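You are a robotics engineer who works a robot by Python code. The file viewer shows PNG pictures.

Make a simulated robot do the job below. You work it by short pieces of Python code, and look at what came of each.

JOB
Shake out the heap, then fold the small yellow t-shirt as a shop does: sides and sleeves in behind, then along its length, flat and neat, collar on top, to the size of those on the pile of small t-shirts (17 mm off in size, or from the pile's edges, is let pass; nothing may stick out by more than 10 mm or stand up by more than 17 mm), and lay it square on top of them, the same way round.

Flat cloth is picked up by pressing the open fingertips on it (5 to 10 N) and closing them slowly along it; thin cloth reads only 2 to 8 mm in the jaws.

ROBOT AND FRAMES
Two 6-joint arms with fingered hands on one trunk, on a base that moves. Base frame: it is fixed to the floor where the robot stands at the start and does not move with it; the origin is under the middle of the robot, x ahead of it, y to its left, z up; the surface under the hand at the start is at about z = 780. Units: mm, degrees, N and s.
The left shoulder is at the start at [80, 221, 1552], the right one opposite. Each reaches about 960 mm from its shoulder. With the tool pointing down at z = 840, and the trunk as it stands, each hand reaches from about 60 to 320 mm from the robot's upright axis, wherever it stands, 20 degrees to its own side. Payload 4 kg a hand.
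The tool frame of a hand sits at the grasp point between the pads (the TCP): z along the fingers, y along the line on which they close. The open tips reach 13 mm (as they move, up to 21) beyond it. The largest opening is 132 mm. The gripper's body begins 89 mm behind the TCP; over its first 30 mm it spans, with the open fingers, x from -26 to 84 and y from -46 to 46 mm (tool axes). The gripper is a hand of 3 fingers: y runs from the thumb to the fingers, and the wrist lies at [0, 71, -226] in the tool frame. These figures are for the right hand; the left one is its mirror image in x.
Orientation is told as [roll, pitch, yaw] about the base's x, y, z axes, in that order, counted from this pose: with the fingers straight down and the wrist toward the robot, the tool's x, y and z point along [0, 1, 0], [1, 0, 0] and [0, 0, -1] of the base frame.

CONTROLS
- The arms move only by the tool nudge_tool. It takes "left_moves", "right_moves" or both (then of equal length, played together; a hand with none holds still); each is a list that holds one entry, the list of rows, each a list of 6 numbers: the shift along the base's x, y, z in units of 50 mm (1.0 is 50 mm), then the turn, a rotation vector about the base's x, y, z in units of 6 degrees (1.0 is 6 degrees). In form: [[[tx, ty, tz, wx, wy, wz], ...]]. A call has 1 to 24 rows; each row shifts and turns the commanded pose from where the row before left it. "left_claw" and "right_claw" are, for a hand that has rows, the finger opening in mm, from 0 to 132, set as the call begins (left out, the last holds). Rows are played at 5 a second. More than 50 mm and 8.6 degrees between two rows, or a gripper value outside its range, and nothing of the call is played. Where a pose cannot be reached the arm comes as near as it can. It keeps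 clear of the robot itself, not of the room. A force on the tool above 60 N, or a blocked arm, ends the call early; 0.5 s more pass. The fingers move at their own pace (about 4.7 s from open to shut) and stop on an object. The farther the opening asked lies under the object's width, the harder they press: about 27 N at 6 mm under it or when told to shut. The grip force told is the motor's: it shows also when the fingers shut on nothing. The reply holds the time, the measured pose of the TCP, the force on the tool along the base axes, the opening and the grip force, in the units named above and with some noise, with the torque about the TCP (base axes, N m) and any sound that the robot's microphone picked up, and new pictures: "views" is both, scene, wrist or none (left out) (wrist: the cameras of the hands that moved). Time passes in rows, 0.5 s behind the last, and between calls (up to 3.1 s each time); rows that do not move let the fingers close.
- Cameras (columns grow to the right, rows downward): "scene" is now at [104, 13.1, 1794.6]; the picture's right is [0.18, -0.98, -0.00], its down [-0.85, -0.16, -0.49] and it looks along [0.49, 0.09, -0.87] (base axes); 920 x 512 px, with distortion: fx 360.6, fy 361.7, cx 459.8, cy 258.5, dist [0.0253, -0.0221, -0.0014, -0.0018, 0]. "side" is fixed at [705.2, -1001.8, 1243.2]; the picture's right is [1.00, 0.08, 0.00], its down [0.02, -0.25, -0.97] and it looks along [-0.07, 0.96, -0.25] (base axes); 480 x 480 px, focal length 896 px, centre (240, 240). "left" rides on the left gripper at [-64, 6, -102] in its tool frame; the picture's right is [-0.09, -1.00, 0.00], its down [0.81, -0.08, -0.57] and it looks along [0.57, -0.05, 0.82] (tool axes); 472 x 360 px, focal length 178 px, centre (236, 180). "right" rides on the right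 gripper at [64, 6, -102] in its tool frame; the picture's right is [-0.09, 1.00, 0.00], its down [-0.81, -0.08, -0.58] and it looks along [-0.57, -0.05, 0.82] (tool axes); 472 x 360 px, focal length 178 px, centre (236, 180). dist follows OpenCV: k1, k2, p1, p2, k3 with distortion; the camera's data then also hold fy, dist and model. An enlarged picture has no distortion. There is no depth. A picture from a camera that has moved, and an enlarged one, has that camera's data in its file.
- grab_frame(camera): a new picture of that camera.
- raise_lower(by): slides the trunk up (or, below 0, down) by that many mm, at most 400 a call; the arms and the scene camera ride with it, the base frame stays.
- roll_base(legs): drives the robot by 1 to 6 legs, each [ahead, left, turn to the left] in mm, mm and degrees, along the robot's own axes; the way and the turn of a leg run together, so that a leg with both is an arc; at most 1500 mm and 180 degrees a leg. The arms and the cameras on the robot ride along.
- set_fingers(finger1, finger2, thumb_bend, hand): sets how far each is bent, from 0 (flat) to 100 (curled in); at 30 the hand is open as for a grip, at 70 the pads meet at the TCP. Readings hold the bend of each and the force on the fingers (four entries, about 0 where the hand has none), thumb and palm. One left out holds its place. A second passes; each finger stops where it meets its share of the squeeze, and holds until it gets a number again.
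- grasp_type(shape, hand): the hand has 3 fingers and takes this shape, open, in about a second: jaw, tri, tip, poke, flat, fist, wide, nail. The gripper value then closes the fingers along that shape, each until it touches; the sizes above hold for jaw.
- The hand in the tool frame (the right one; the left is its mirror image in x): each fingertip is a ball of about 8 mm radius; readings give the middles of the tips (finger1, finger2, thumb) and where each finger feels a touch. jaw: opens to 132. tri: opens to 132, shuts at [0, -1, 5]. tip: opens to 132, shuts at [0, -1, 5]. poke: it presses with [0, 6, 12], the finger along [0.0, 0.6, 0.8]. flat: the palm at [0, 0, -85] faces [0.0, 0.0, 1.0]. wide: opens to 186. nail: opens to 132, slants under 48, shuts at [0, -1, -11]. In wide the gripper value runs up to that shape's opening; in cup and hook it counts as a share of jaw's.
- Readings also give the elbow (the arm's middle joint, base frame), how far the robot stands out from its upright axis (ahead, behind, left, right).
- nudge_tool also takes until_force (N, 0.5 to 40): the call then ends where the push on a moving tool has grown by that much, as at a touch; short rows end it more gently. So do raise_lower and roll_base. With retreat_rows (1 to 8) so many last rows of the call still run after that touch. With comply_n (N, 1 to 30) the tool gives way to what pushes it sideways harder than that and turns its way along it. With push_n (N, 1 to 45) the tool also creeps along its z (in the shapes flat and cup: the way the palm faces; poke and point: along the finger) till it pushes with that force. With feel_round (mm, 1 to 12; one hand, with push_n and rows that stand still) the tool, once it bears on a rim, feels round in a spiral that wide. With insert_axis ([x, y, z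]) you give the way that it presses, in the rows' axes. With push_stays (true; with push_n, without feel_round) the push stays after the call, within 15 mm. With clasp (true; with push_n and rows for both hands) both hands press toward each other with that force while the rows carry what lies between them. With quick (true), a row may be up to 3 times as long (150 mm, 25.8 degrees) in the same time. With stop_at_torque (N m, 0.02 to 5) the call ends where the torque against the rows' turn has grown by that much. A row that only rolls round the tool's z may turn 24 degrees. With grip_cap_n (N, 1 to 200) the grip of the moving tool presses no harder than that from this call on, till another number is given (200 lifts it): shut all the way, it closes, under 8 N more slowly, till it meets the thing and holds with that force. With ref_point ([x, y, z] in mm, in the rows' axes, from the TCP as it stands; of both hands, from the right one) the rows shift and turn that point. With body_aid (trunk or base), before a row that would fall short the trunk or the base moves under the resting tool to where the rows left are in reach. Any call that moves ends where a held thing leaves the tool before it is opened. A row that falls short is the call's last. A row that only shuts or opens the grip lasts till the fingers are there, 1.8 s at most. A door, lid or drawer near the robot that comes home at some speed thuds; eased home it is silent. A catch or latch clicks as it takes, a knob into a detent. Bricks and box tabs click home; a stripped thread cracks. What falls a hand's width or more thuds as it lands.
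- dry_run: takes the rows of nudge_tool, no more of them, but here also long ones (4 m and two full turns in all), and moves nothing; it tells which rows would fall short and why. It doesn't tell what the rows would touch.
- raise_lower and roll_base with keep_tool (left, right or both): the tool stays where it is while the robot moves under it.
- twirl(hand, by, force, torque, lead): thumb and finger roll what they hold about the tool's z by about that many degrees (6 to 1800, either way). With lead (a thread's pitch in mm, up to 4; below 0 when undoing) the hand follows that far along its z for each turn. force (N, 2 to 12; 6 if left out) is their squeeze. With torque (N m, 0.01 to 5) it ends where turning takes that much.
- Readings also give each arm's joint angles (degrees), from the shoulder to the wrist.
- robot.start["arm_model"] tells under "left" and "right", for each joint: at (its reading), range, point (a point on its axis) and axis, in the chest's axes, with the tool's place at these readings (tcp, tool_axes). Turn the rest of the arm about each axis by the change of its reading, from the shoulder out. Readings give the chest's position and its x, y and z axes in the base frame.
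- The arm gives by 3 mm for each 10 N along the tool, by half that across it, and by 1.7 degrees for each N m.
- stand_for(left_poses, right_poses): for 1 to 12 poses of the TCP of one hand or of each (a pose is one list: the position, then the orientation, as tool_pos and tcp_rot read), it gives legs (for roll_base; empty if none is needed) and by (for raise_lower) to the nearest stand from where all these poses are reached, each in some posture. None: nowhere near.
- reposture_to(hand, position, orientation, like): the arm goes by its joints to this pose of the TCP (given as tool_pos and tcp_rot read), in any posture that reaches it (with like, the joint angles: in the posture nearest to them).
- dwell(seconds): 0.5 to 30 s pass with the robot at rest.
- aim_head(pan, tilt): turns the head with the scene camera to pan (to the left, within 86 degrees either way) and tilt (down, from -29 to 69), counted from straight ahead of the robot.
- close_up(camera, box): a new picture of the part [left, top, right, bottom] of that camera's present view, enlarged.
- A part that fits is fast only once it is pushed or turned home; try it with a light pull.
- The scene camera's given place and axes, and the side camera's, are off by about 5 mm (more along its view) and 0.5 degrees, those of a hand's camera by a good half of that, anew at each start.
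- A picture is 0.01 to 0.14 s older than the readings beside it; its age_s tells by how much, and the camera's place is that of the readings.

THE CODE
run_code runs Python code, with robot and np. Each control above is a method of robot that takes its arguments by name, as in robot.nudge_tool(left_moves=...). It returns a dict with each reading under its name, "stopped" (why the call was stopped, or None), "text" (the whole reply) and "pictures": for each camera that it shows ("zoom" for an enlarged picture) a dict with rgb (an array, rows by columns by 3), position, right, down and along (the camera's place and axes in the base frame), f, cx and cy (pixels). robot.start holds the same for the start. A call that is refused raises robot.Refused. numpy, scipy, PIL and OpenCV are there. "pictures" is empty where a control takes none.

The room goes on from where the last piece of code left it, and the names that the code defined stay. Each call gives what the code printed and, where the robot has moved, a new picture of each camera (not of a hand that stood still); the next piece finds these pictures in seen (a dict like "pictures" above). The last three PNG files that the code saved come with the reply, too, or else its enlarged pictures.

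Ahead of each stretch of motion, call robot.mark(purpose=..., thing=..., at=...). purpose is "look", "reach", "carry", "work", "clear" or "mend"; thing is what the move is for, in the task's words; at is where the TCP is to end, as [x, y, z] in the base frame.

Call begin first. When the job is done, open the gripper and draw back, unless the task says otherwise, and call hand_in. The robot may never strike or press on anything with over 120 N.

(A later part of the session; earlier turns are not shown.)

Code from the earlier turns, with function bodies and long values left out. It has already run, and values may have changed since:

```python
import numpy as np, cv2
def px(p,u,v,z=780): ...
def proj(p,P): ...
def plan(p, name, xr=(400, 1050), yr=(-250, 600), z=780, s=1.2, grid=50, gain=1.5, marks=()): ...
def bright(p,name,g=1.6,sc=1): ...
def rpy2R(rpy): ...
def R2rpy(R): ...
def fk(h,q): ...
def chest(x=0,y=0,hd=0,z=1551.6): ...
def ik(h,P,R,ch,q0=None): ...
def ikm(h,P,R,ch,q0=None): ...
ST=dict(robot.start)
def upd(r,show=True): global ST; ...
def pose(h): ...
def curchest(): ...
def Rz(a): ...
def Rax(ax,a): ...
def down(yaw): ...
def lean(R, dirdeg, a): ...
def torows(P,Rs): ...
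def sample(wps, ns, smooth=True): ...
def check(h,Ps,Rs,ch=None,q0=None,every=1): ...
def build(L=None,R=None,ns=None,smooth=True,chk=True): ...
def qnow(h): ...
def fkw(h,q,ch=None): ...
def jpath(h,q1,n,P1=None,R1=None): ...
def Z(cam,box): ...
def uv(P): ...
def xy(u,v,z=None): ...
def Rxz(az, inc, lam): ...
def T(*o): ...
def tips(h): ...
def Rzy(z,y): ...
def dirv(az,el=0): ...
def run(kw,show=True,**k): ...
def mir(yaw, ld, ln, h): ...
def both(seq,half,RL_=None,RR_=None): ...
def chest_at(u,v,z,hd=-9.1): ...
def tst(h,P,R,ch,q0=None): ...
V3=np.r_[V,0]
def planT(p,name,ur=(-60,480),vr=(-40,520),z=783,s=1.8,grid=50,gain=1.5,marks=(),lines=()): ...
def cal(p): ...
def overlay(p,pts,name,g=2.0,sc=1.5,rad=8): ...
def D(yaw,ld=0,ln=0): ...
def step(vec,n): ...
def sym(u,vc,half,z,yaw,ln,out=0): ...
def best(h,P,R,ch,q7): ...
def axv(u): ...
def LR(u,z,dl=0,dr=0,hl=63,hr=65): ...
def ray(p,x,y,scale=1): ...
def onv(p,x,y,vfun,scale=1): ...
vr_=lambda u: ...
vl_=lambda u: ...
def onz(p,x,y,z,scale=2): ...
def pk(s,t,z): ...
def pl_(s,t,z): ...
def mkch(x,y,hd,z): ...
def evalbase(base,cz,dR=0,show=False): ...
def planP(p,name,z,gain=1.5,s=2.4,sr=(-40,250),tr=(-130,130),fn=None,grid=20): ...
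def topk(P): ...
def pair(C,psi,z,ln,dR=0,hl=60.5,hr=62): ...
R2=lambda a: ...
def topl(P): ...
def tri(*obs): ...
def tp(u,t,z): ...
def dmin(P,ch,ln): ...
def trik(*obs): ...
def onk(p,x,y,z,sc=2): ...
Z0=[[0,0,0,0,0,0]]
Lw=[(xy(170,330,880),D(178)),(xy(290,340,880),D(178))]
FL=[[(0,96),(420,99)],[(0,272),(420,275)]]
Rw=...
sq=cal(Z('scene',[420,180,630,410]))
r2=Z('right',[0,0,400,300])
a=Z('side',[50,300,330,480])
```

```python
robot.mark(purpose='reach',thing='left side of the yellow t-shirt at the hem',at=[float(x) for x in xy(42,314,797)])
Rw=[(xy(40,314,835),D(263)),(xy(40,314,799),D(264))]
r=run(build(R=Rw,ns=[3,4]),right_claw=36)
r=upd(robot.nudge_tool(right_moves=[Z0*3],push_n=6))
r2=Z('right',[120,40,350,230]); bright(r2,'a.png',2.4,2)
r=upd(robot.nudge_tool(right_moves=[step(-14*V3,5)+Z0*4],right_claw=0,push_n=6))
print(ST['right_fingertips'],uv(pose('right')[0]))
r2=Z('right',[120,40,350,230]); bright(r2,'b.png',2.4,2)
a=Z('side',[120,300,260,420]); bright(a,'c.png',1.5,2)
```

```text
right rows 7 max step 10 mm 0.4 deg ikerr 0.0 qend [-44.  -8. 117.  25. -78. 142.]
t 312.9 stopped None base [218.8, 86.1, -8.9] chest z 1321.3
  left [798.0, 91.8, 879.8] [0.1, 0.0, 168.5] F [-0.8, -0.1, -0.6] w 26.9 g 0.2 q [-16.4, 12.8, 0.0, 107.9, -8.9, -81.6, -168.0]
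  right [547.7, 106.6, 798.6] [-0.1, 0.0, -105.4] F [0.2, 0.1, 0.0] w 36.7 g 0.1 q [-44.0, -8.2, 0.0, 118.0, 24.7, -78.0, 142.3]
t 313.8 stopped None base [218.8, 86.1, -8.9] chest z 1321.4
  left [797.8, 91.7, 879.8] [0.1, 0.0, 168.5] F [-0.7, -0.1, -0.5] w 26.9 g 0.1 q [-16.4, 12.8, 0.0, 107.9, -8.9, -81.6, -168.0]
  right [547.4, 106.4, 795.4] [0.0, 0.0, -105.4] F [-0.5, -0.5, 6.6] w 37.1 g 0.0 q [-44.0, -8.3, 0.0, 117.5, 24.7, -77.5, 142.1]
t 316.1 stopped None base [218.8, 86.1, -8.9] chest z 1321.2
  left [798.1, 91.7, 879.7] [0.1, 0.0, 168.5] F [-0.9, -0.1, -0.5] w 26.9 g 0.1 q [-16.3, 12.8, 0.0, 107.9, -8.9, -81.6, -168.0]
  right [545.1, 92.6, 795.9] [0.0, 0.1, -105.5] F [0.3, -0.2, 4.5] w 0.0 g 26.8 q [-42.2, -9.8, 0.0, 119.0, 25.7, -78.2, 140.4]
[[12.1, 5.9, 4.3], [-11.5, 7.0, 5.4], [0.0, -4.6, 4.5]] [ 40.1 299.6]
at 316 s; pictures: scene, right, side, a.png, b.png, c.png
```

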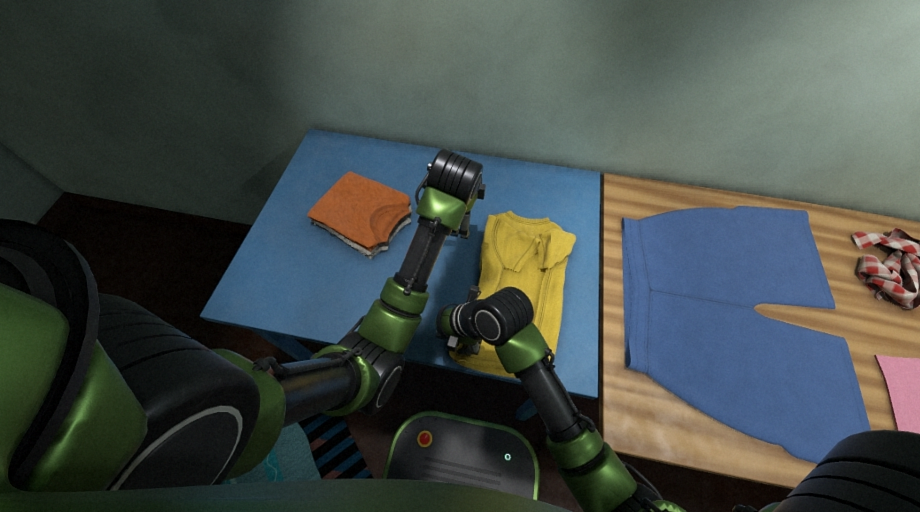

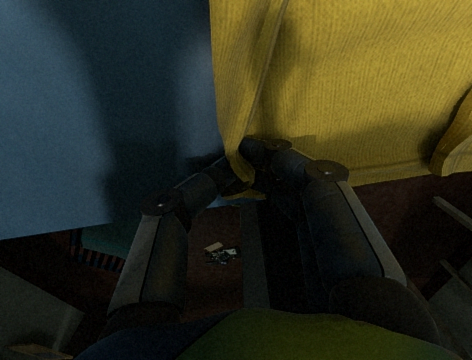

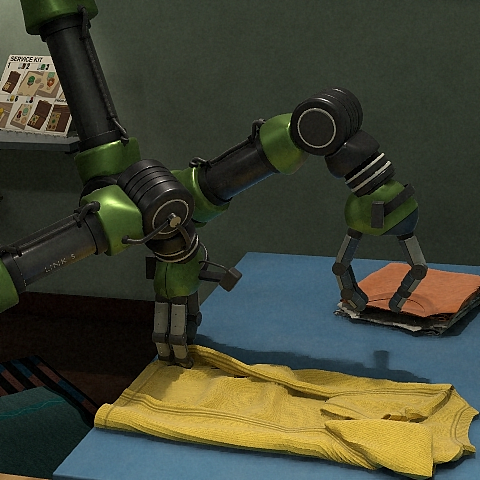

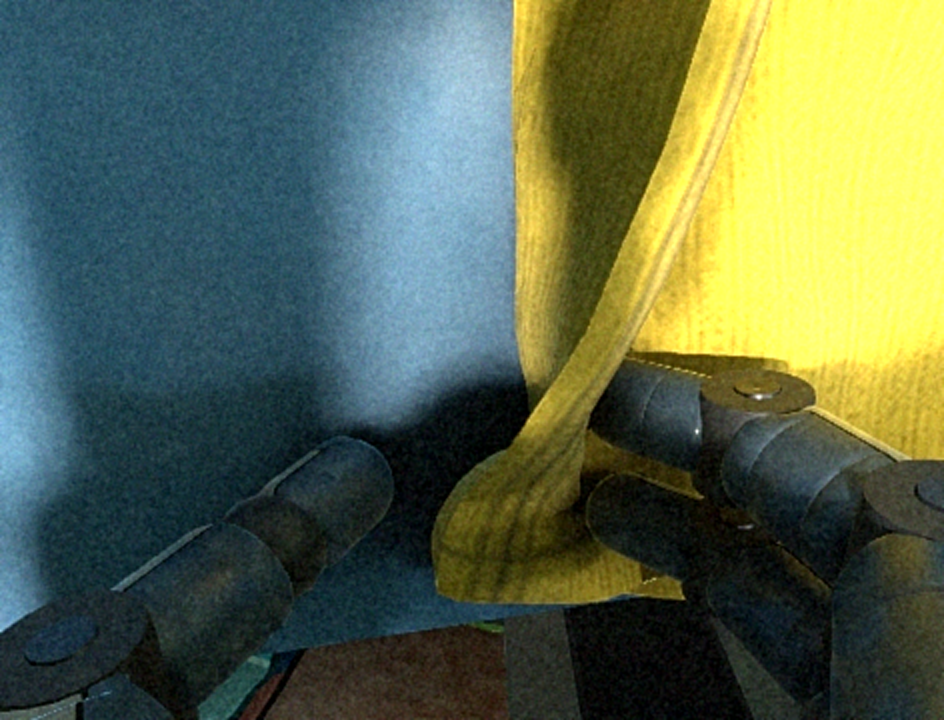

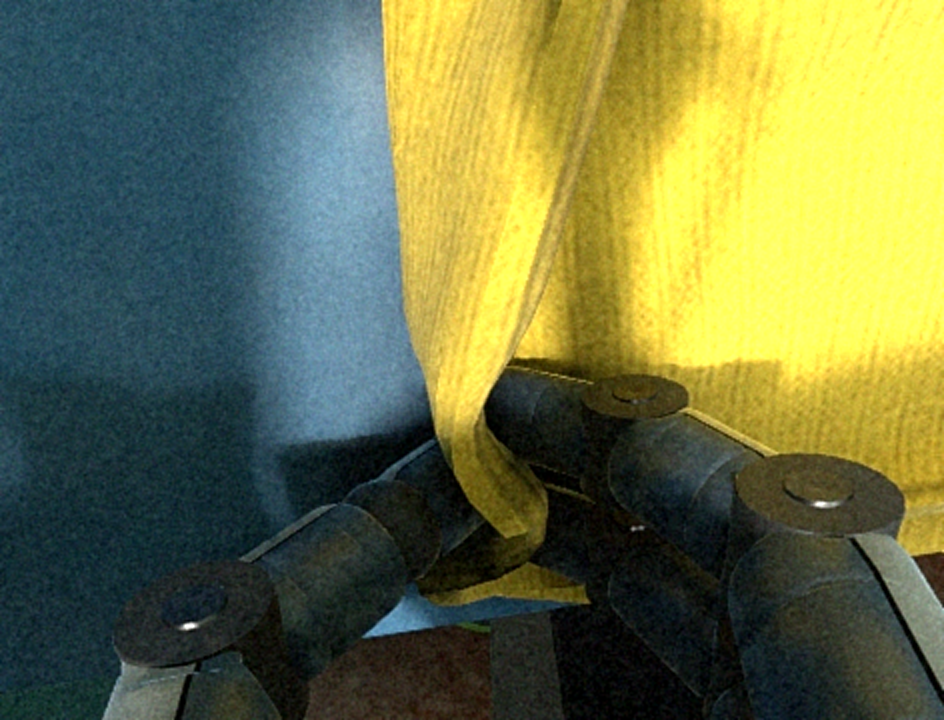

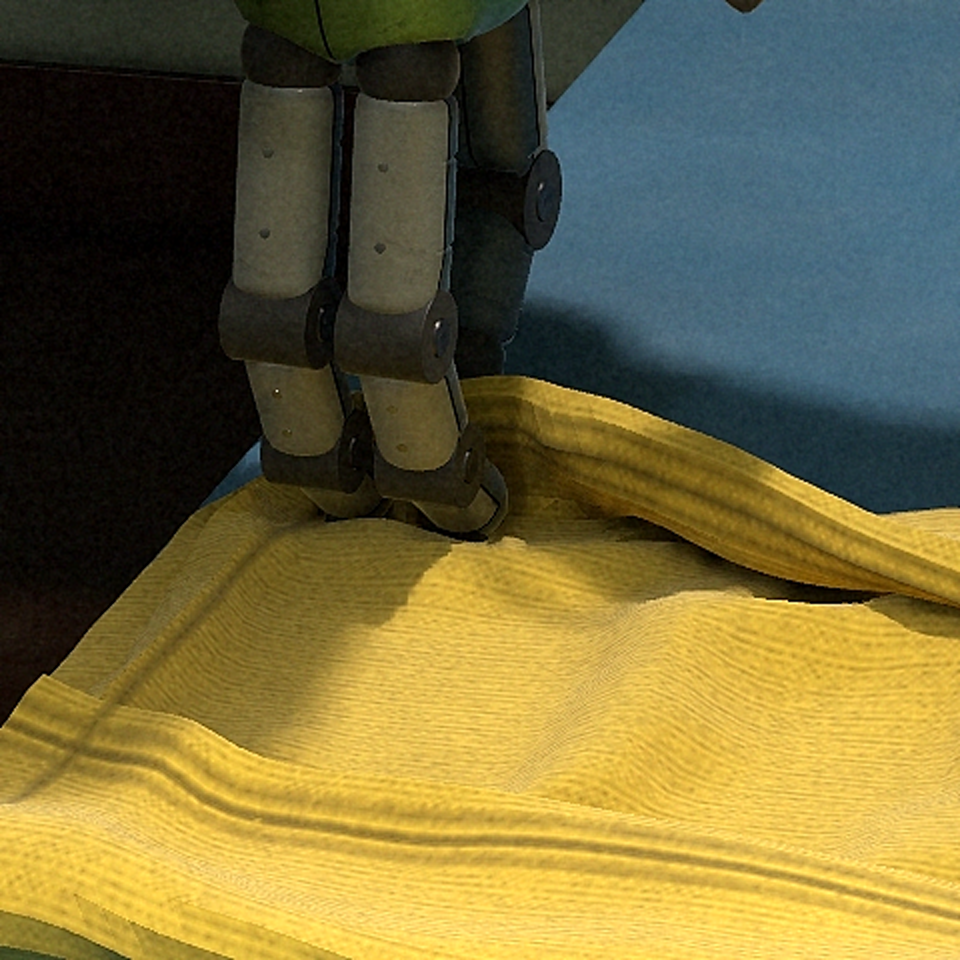

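```python
robot.mark(purpose='mend',thing='fold the left side of the yellow t-shirt in again',at=[float(x) for x in xy(35,243,807)])
Rw=[(xy(39,294,810),D(265,90,6)),(xy(37,276,819),D(267,90,16)),(xy(35,255,815),D(269,90,27)),(xy(34,243,807),D(270,90,33))]
r=run(build(R=Rw,ns=[3,3,3,3]))
sq=cal(Z('scene',[420,180,630,410])); planT(sq,'a.png',ur=(-60,460),vr=(-10,400),z=787,s=2.0,gain=1.3,lines=FL)
r2=Z('right',[0,0,472,320]); planT(r2,'b.png',ur=(-30,170),vr=(60,370),z=790,s=3.2,grid=10,gain=1.8,lines=FL)
l=Z('left',[0,80,330,330]); bright(l,'c.png',1.5,2)
print(uv(np.array(r2['position'])),r2['position'][2])
```

```text
right rows 12 max step 8 mm 3.7 deg ikerr 0.0 qend [-10. -22. 118.  72. -82.  99.]
t 319.1 stopped None base [218.8, 86.1, -8.9] chest z 1321.3
  left [798.1, 91.5, 879.8] [0.1, 0.0, 168.5] F [-0.7, -0.2, -0.7] w 26.9 g 0.1 q [-16.3, 12.8, 0.0, 107.9, -8.9, -81.6, -168.0]
  right [529.8, 38.0, 805.5] [0.3, 33.2, -98.9] F [0.0, 0.5, 0.9] w 0.0 g 26.9 q [-9.7, -23.0, 0.0, 118.5, 72.1, -82.2, 97.8]
[ 97.6 183. ] 888.4
at 319 s; pictures: scene, right, side, a.png, b.png, c.png
```

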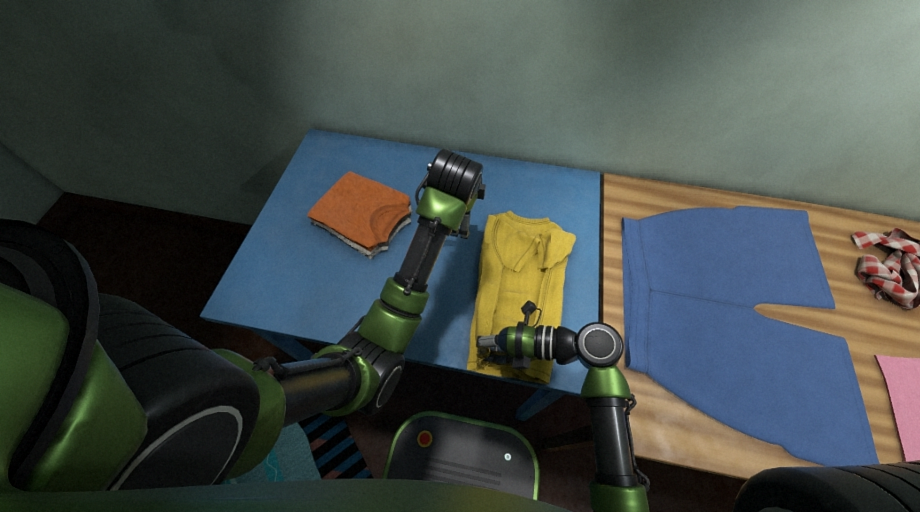

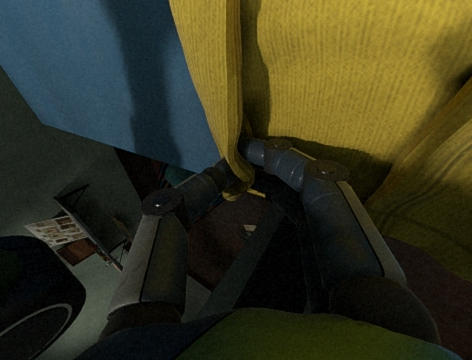

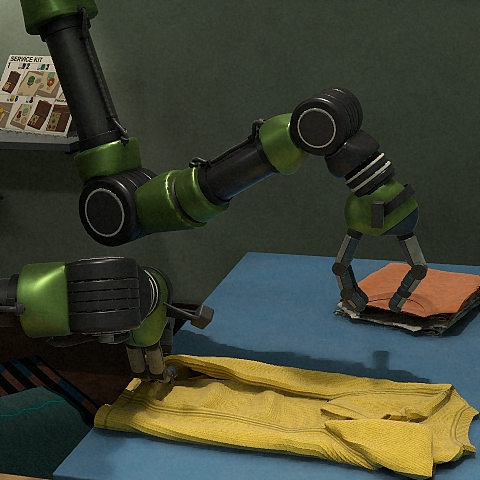

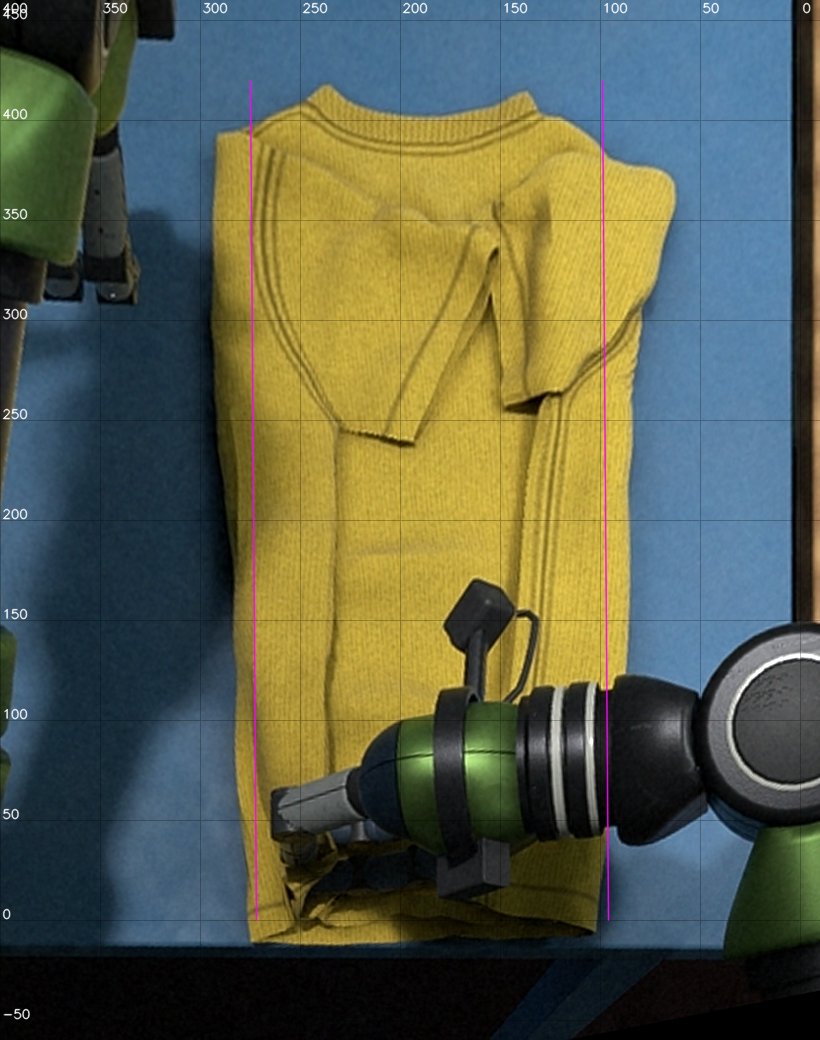

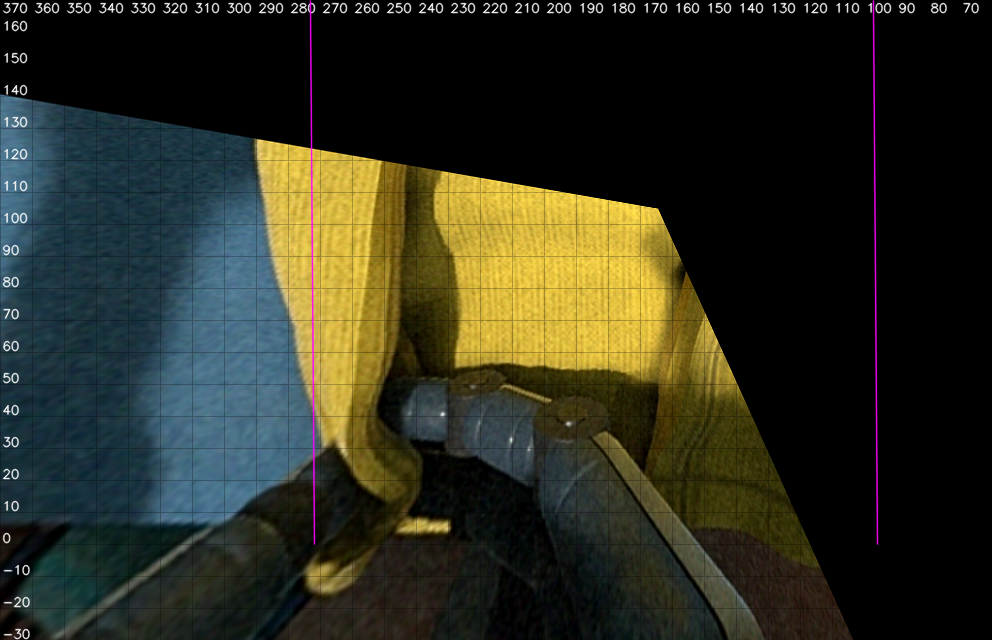

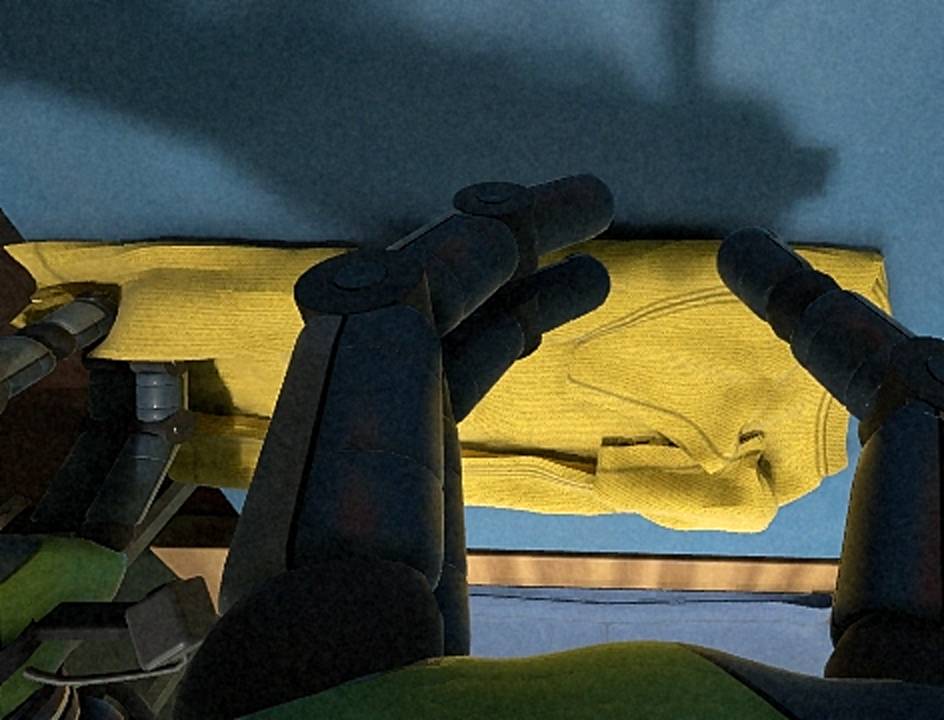

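```python
Rw=[(xy(34,235,807),D(270,90,33))]
r=run(build(R=Rw,ns=[2]))
robot.mark(purpose='clear',thing='left side of the yellow t-shirt',at=[float(x) for x in xy(60,170,850)])
Rw=[(xy(34,232,813),D(270,90,32)),(xy(33,220,812),D(270,90,16)),(xy(32,186,806),D(270,90,-6)),(xy(45,182,845),D(268,90,-4))]
r=run(build(R=Rw,ns=[3,3,4,2]),right_claw=22)
robot.mark(purpose='reach',thing='right sleeve of the yellow t-shirt',at=[float(x) for x in xy(320,140,800)])
Rw=[(xy(170,110,880),D(255)),(xy(300,70,880),D(250))]
r=run(build(R=Rw,ns=[4,4]),right_claw=34)
sq=cal(Z('scene',[420,180,630,410])); planT(sq,'a.png',ur=(-60,460),vr=(-10,400),z=787,s=2.0,gain=1.3,lines=FL)
r2=Z('right',[20,40,330,280]); bright(r2,'b.png',1.8,2)
a=Z('side',[290,350,480,480]); bright(a,'c.png',1.5,2)
print(uv(np.array(r2['position'])),r2['position'][2])
```

```text
right rows 2 max step 4 mm 0.2 deg ikerr 0.0 qend [ -8. -22. 118.  72. -84.  98.]
t 320.0 stopped None base [218.8, 86.1, -8.9] chest z 1321.3
  left [797.9, 91.6, 879.8] [0.0, 0.0, 168.5] F [-0.9, 0.1, -0.6] w 26.9 g 0.1 q [-16.3, 12.8, 0.0, 107.9, -8.9, -81.6, -168.0]
  right [528.1, 30.0, 806.6] [-0.3, 33.1, -99.2] F [0.5, 0.9, 0.5] w 0.0 g 26.9 q [-7.6, -23.0, 0.0, 118.7, 72.4, -84.3, 97.9]
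right rows 12 max step 27 mm 5.5 deg ikerr 0.0 qend [-24. -14. 132.  32. -99. 126.]
t 323.2 stopped None base [218.8, 86.1, -8.9] chest z 1321.3
  left [798.0, 91.6, 879.8] [0.1, 0.0, 168.5] F [-0.8, -0.1, -0.7] w 26.9 g 0.0 q [-16.4, 12.8, 0.0, 107.9, -8.9, -81.6, -168.0]
  right [530.9, -24.7, 845.3] [0.3, -4.2, -101.6] F [-0.1, -0.4, -0.2] w 22.8 g 0.0 q [-24.1, -15.0, 0.0, 132.9, 31.7, -98.2, 126.8]
right rows 8 max step 39 mm 3.3 deg ikerr 0.0 qend [   2.   19.   99.   38. -101.  121.]
t 325.4 stopped None base [218.8, 86.1, -8.9] chest z 1321.3
  left [797.7, 91.5, 880.0] [0.0, 0.0, 168.5] F [-0.8, -0.4, -1.1] w 26.9 g 0.2 q [-16.4, 12.7, 0.0, 108.2, -9.0, -81.7, -168.0]
  right [764.4, -175.9, 880.0] [0.0, 0.0, -118.9] F [0.3, 0.2, 0.1] w 33.5 g 0.1 q [2.4, 18.0, 0.0, 100.7, 38.7, -101.2, 121.4]
[358.1  43.4] 982.5
at 325 s; pictures: scene, right, side, a.png, b.png, c.png
```

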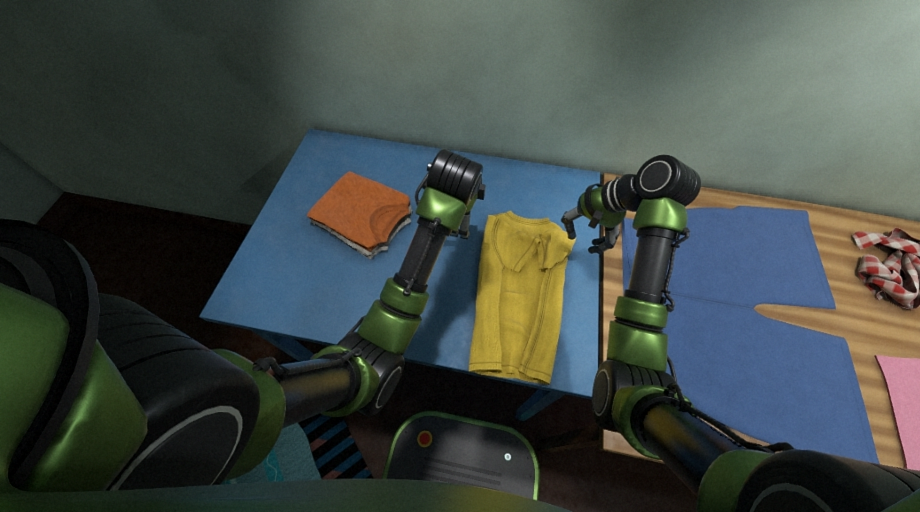

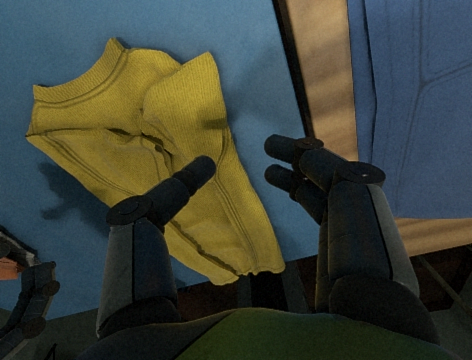

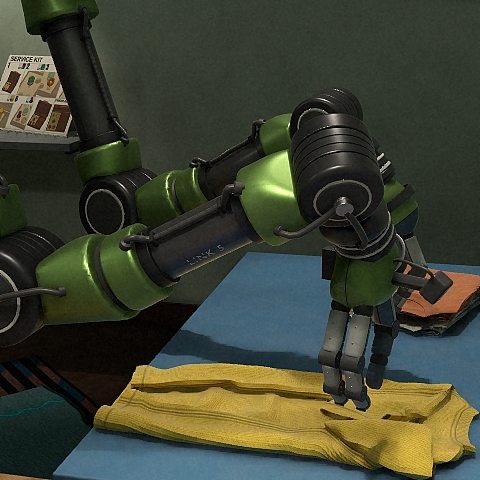

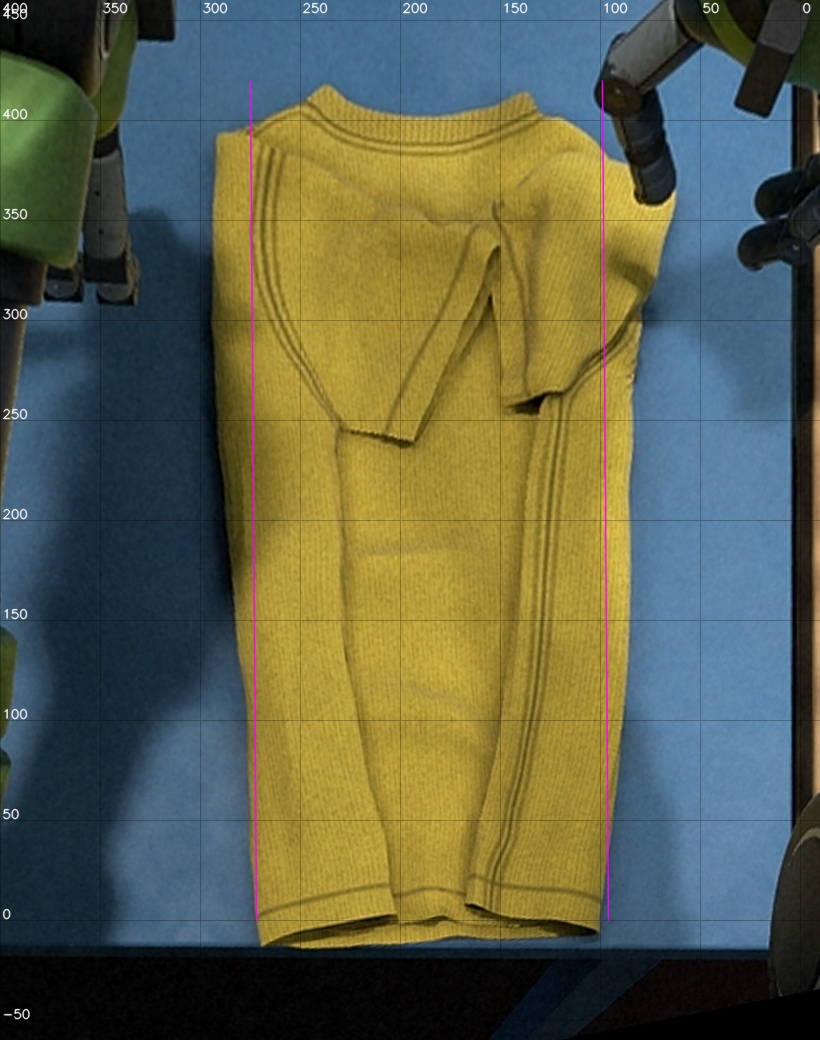

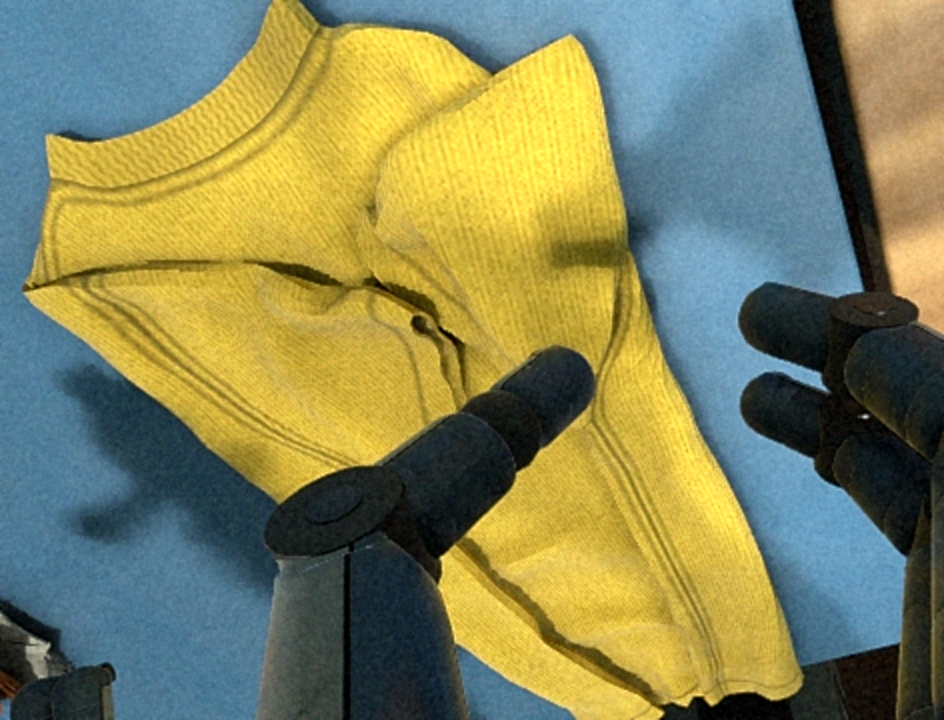

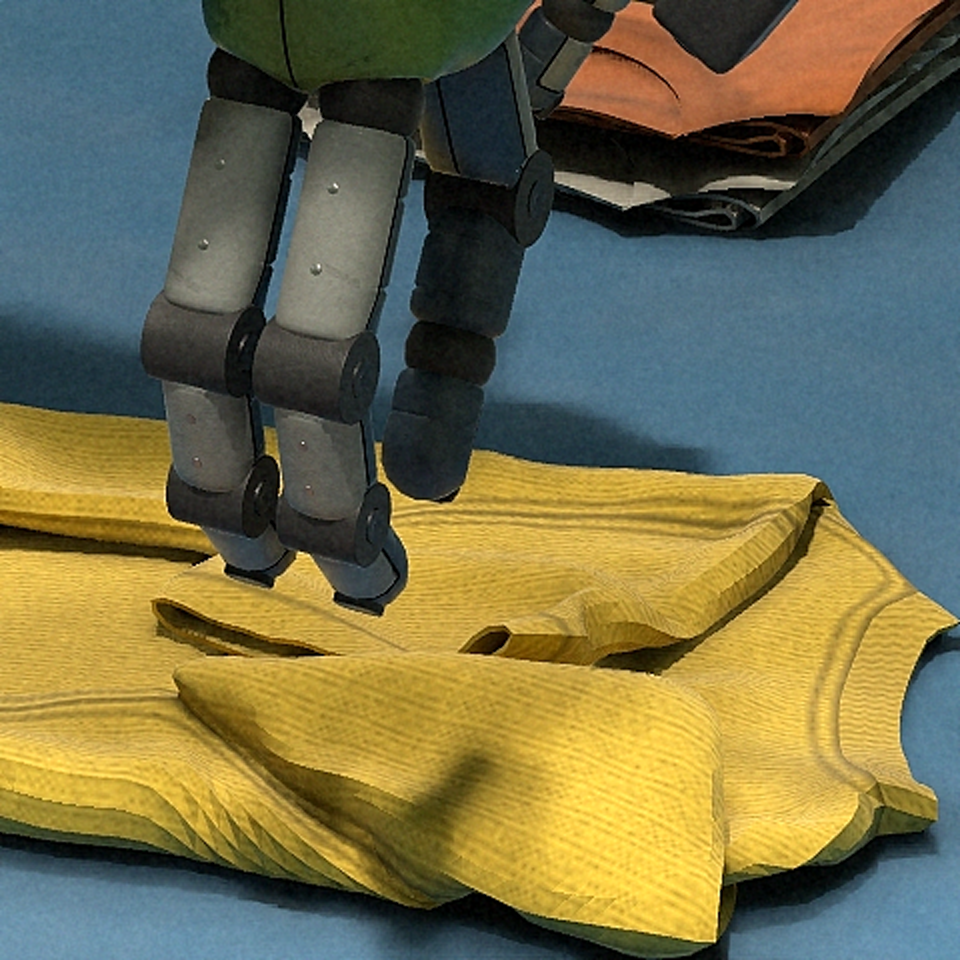

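```python
def triT(*obs):
    A=np.zeros((3,3));b=np.zeros(3);rs=[]
    for ob in obs:
        if len(ob)==4: o,d=ray(*ob)
        else:
            p,P=ob; o=np.array(p['position'],float); d=(P-o)/np.linalg.norm(P-o)
        M=np.eye(3)-np.outer(d,d); A+=M;b+=M@o; rs.append((o,M))
    P=np.linalg.solve(A,b); return np.round(np.r_[uv(P),P[2]],1),[round(float(np.linalg.norm(M@(P-o))),1) for o,M in rs]
print('cuff low corner',triT((sq,xy(258,148,787)),(a,178,678,2)))
print('shoulder bulge',triT((sq,xy(368,65,787)),(r2,575,38,2),(a,718,940,2)))
print('arch far',triT((sq,xy(383,120,787)),(r2,395,150,2),(a,690,685,2)))
print('left cuff top',triT((sq,xy(337,152,787)),(r2,420,322,2),(a,485,640,2)))
print('left cuff low',triT((sq,xy(238,194,787)),(a,155,602,2)))
for x_,y_ in [(300,655),(450,655),(600,668)]: print([onv(a,x_,y_,lambda u:vv,2) for vv in (125,140)])
s2=cal(Z('scene',[490,205,590,290])); planT(s2,'a.png',ur=(210,420),vr=(50,260),z=797,s=4,grid=10,gain=1.4)
l=Z('left',[170,190,310,290]); bright(l,'b.png',1.8,2)
```

```text
cuff low corner (array([252. , 149.2, 796.7]), [0.6, 0.6])
shoulder bulge (array([368.7,  65.3, 791.8]), [3.3, 1.8, 2.8])
arch far (array([363.6, 123. , 817.1]), [2.6, 4.9, 3.6])
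left cuff top (array([319.7, 153.6, 810.3]), [2.3, 2.4, 2.7])
left cuff low (array([237.8, 194.9, 791.1]), [1.8, 1.8])
[array([280.5, 125. , 816.6]), array([278.9, 140. , 809.4])]
[array([311.8, 125. , 820.3]), array([310.8, 140. , 813.1])]
[array([342.8, 125. , 820.9]), array([342.2, 140. , 813.7])]
at 325 s; pictures: a.png, b.png
```

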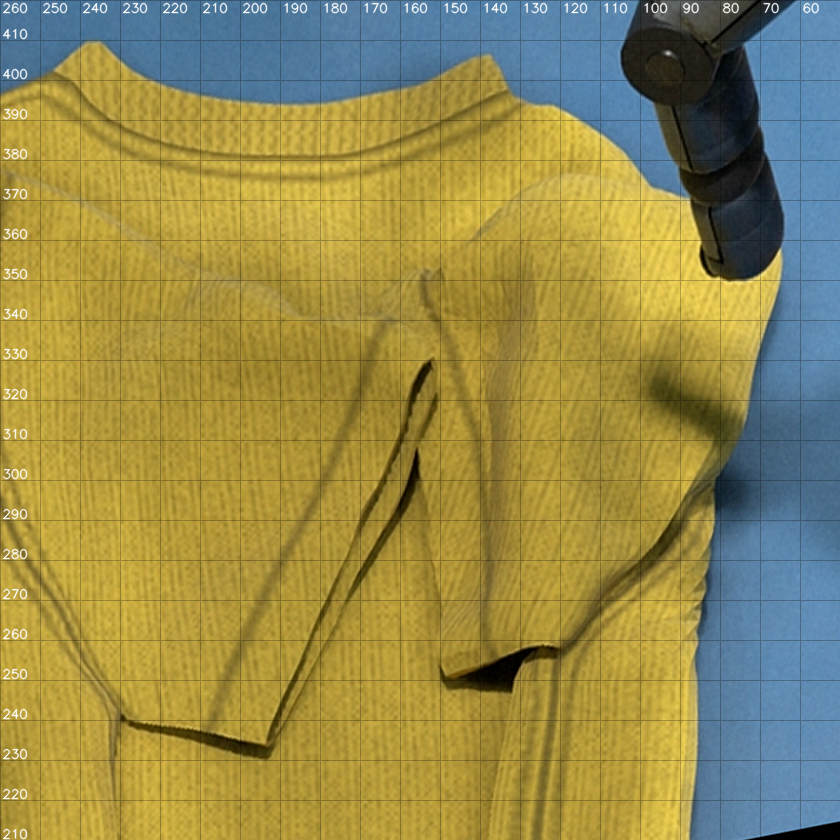

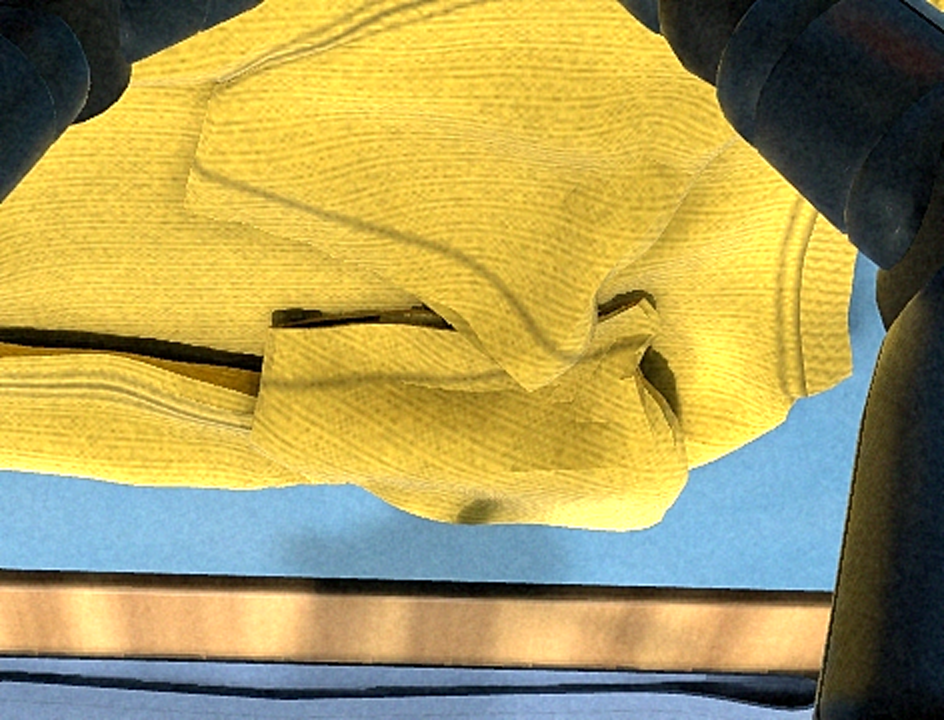

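```python
robot.mark(purpose='reach',thing='right cuff of the yellow t-shirt',at=[float(x) for x in xy(277,138,801)])
Rw=[(xy(280,128,850),D(264,-90,5)),(xy(276,138,822),D(270,-90,8)),(xy(276,138,801),D(270,-90,8))]
Lw=[(xy(298,315,872),D(178)),(xy(302,295,865),D(178)),(xy(304,285,860),D(178))]
r=run(build(L=Lw,R=Rw,ns=[4,3,3]),left_claw=62)
print([np.round(np.r_[uv(t),t[2]],1) for t in tips('right')])
r2=Z('right',[120,60,350,250]); bright(r2,'a.png',2.0,2)
l=Z('left',[120,170,330,330]); bright(l,'b.png',1.8,2)
```

```text
left rows 10 max step 8 mm 0.0 deg ikerr 0.0 qend [ -22.   17.   99.  -13.  -77. -162.]
right rows 10 max step 22 mm 3.6 deg ikerr 0.0 qend [ -9.  16.  90.  32. -99. 107.]
t 327.8 stopped None base [218.8, 86.1, -8.9] chest z 1321.3
  left [803.5, 35.5, 860.0] [0.0, -0.2, 169.0] F [-0.4, 0.0, -0.6] w 61.5 g 0.2 q [-22.4, 16.1, 0.0, 99.8, -13.2, -78.1, -161.3]
  right [751.7, -105.3, 801.1] [-0.1, -8.1, -99.4] F [0.1, -0.1, -0.1] w 33.7 g 0.2 q [-9.2, 15.9, 0.0, 91.4, 31.9, -99.5, 107.3]
[array([287.5, 112. , 799.7]), array([264. , 112.5, 799.7]), array([275. , 162.9, 793.5])]
at 328 s; pictures: scene, right, left, side, a.png, b.png
```

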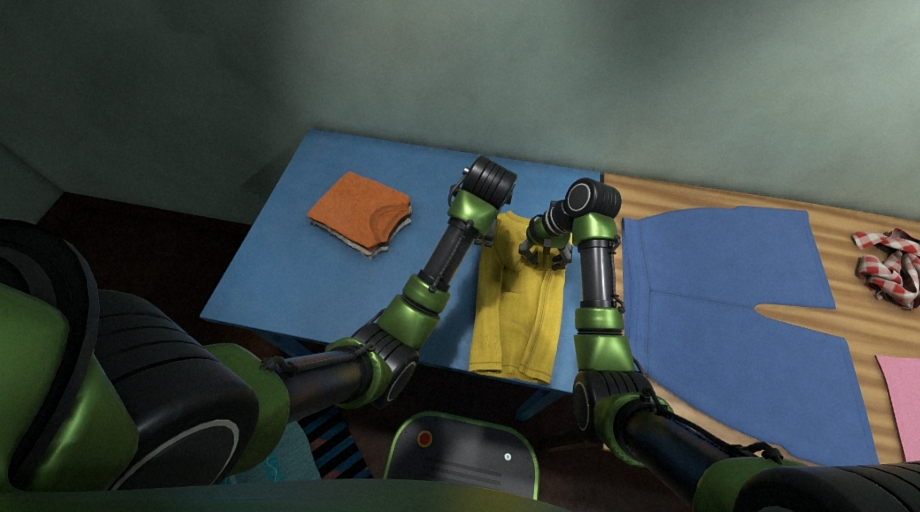

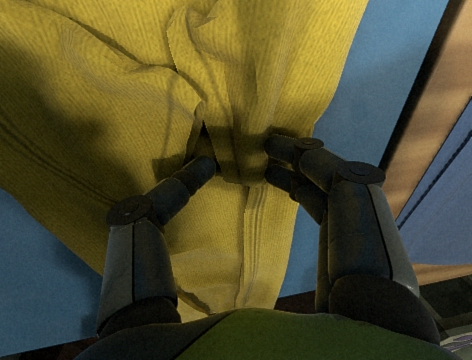

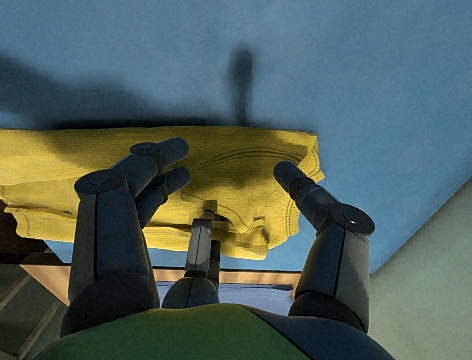

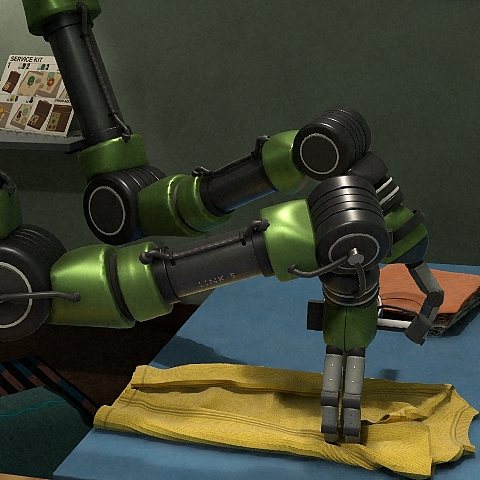

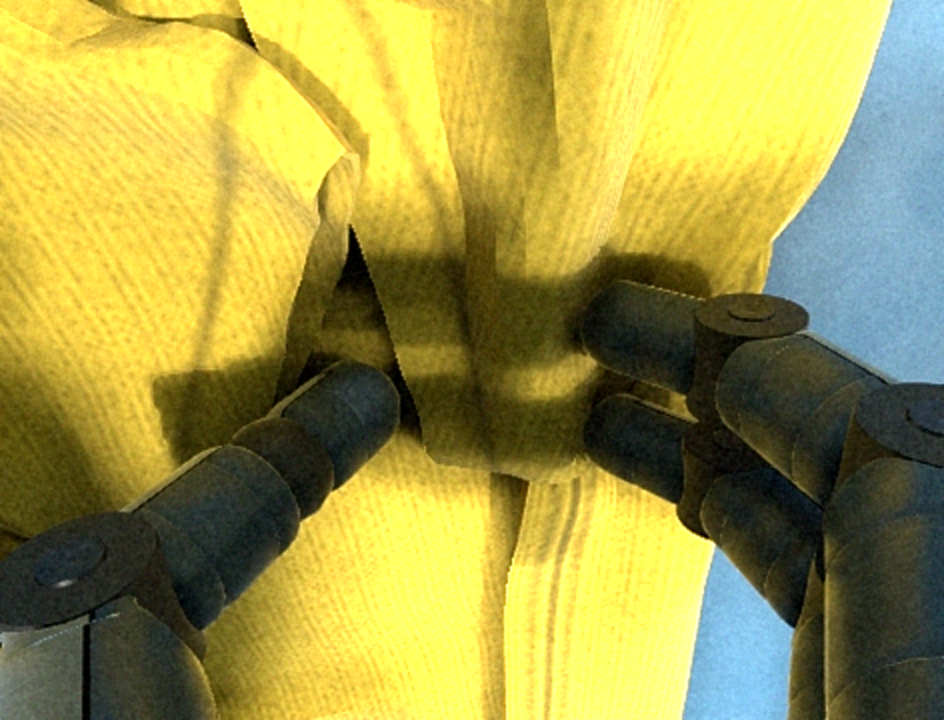

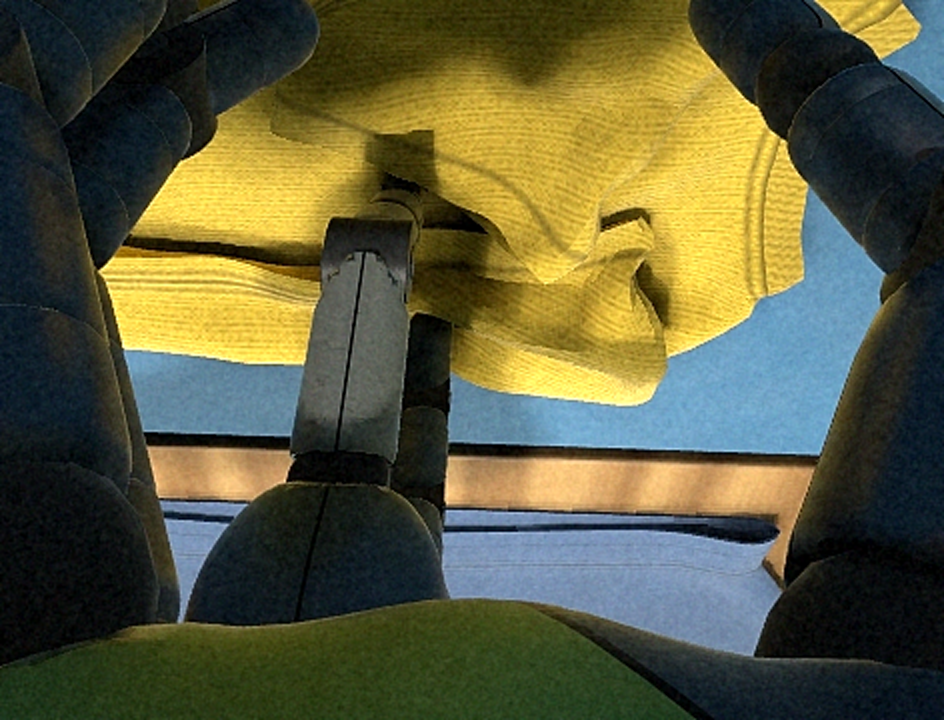

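```python
r=upd(robot.nudge_tool(right_moves=[step(-5*V3+[0,0,-3.5],5)+Z0*3],right_claw=0))
print(ST['right_fingertips'])
robot.mark(purpose='mend',thing='lift the right sleeve of the yellow t-shirt',at=[float(x) for x in xy(278,112,850)])
r=run(build(R=[(xy(276,126,822),D(270,-90,6)),(xy(277,116,848),D(272,-90,2))],ns=[3,3]))
print(ST['right_fingertips'])
r2=Z('right',[60,0,400,260]); bright(r2,'a.png',1.6,2)
l=Z('left',[120,150,350,330]); bright(l,'b.png',1.8,2)
a=Z('side',[290,340,480,480]); bright(a,'c.png',1.5,2)
```

```text
t 330.1 stopped None base [218.8, 86.1, -8.9] chest z 1321.3
  left [803.1, 35.4, 859.3] [0.0, -0.1, 169.0] F [-0.9, 0.1, -0.6] w 61.5 g 0.0 q [-22.4, 16.1, 0.0, 99.7, -13.2, -77.9, -161.2]
  right [751.2, -110.2, 798.5] [-0.1, -8.1, -99.5] F [-0.7, -0.7, 4.0] w 0.0 g 27.1 q [-8.7, 15.7, 0.0, 91.1, 31.9, -99.4, 106.6]
[[11.7, 5.0, 6.5], [-11.6, 6.0, 5.9], [0.2, -7.8, 4.4]]
right rows 6 max step 10 mm 1.5 deg ikerr 0.0 qend [  -4.   18.   95.   40. -107.  106.]
t 331.8 stopped None base [218.8, 86.1, -8.9] chest z 1321.3
  left [803.2, 35.3, 859.3] [0.0, -0.1, 169.0] F [-0.9, -0.1, -0.8] w 61.5 g 0.0 q [-22.5, 16.1, 0.0, 99.8, -13.2, -78.0, -161.2]
  right [749.0, -126.5, 847.0] [-0.1, -1.9, -97.2] F [0.0, 0.4, -0.7] w 0.0 g 26.6 q [-3.6, 17.0, 0.0, 96.7, 40.2, -107.3, 106.5]
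[[11.9, 5.1, 5.3], [-11.6, 6.0, 5.9], [0.3, -6.8, 3.8]]
at 332 s; pictures: scene, right, side, a.png, b.png, c.png
```

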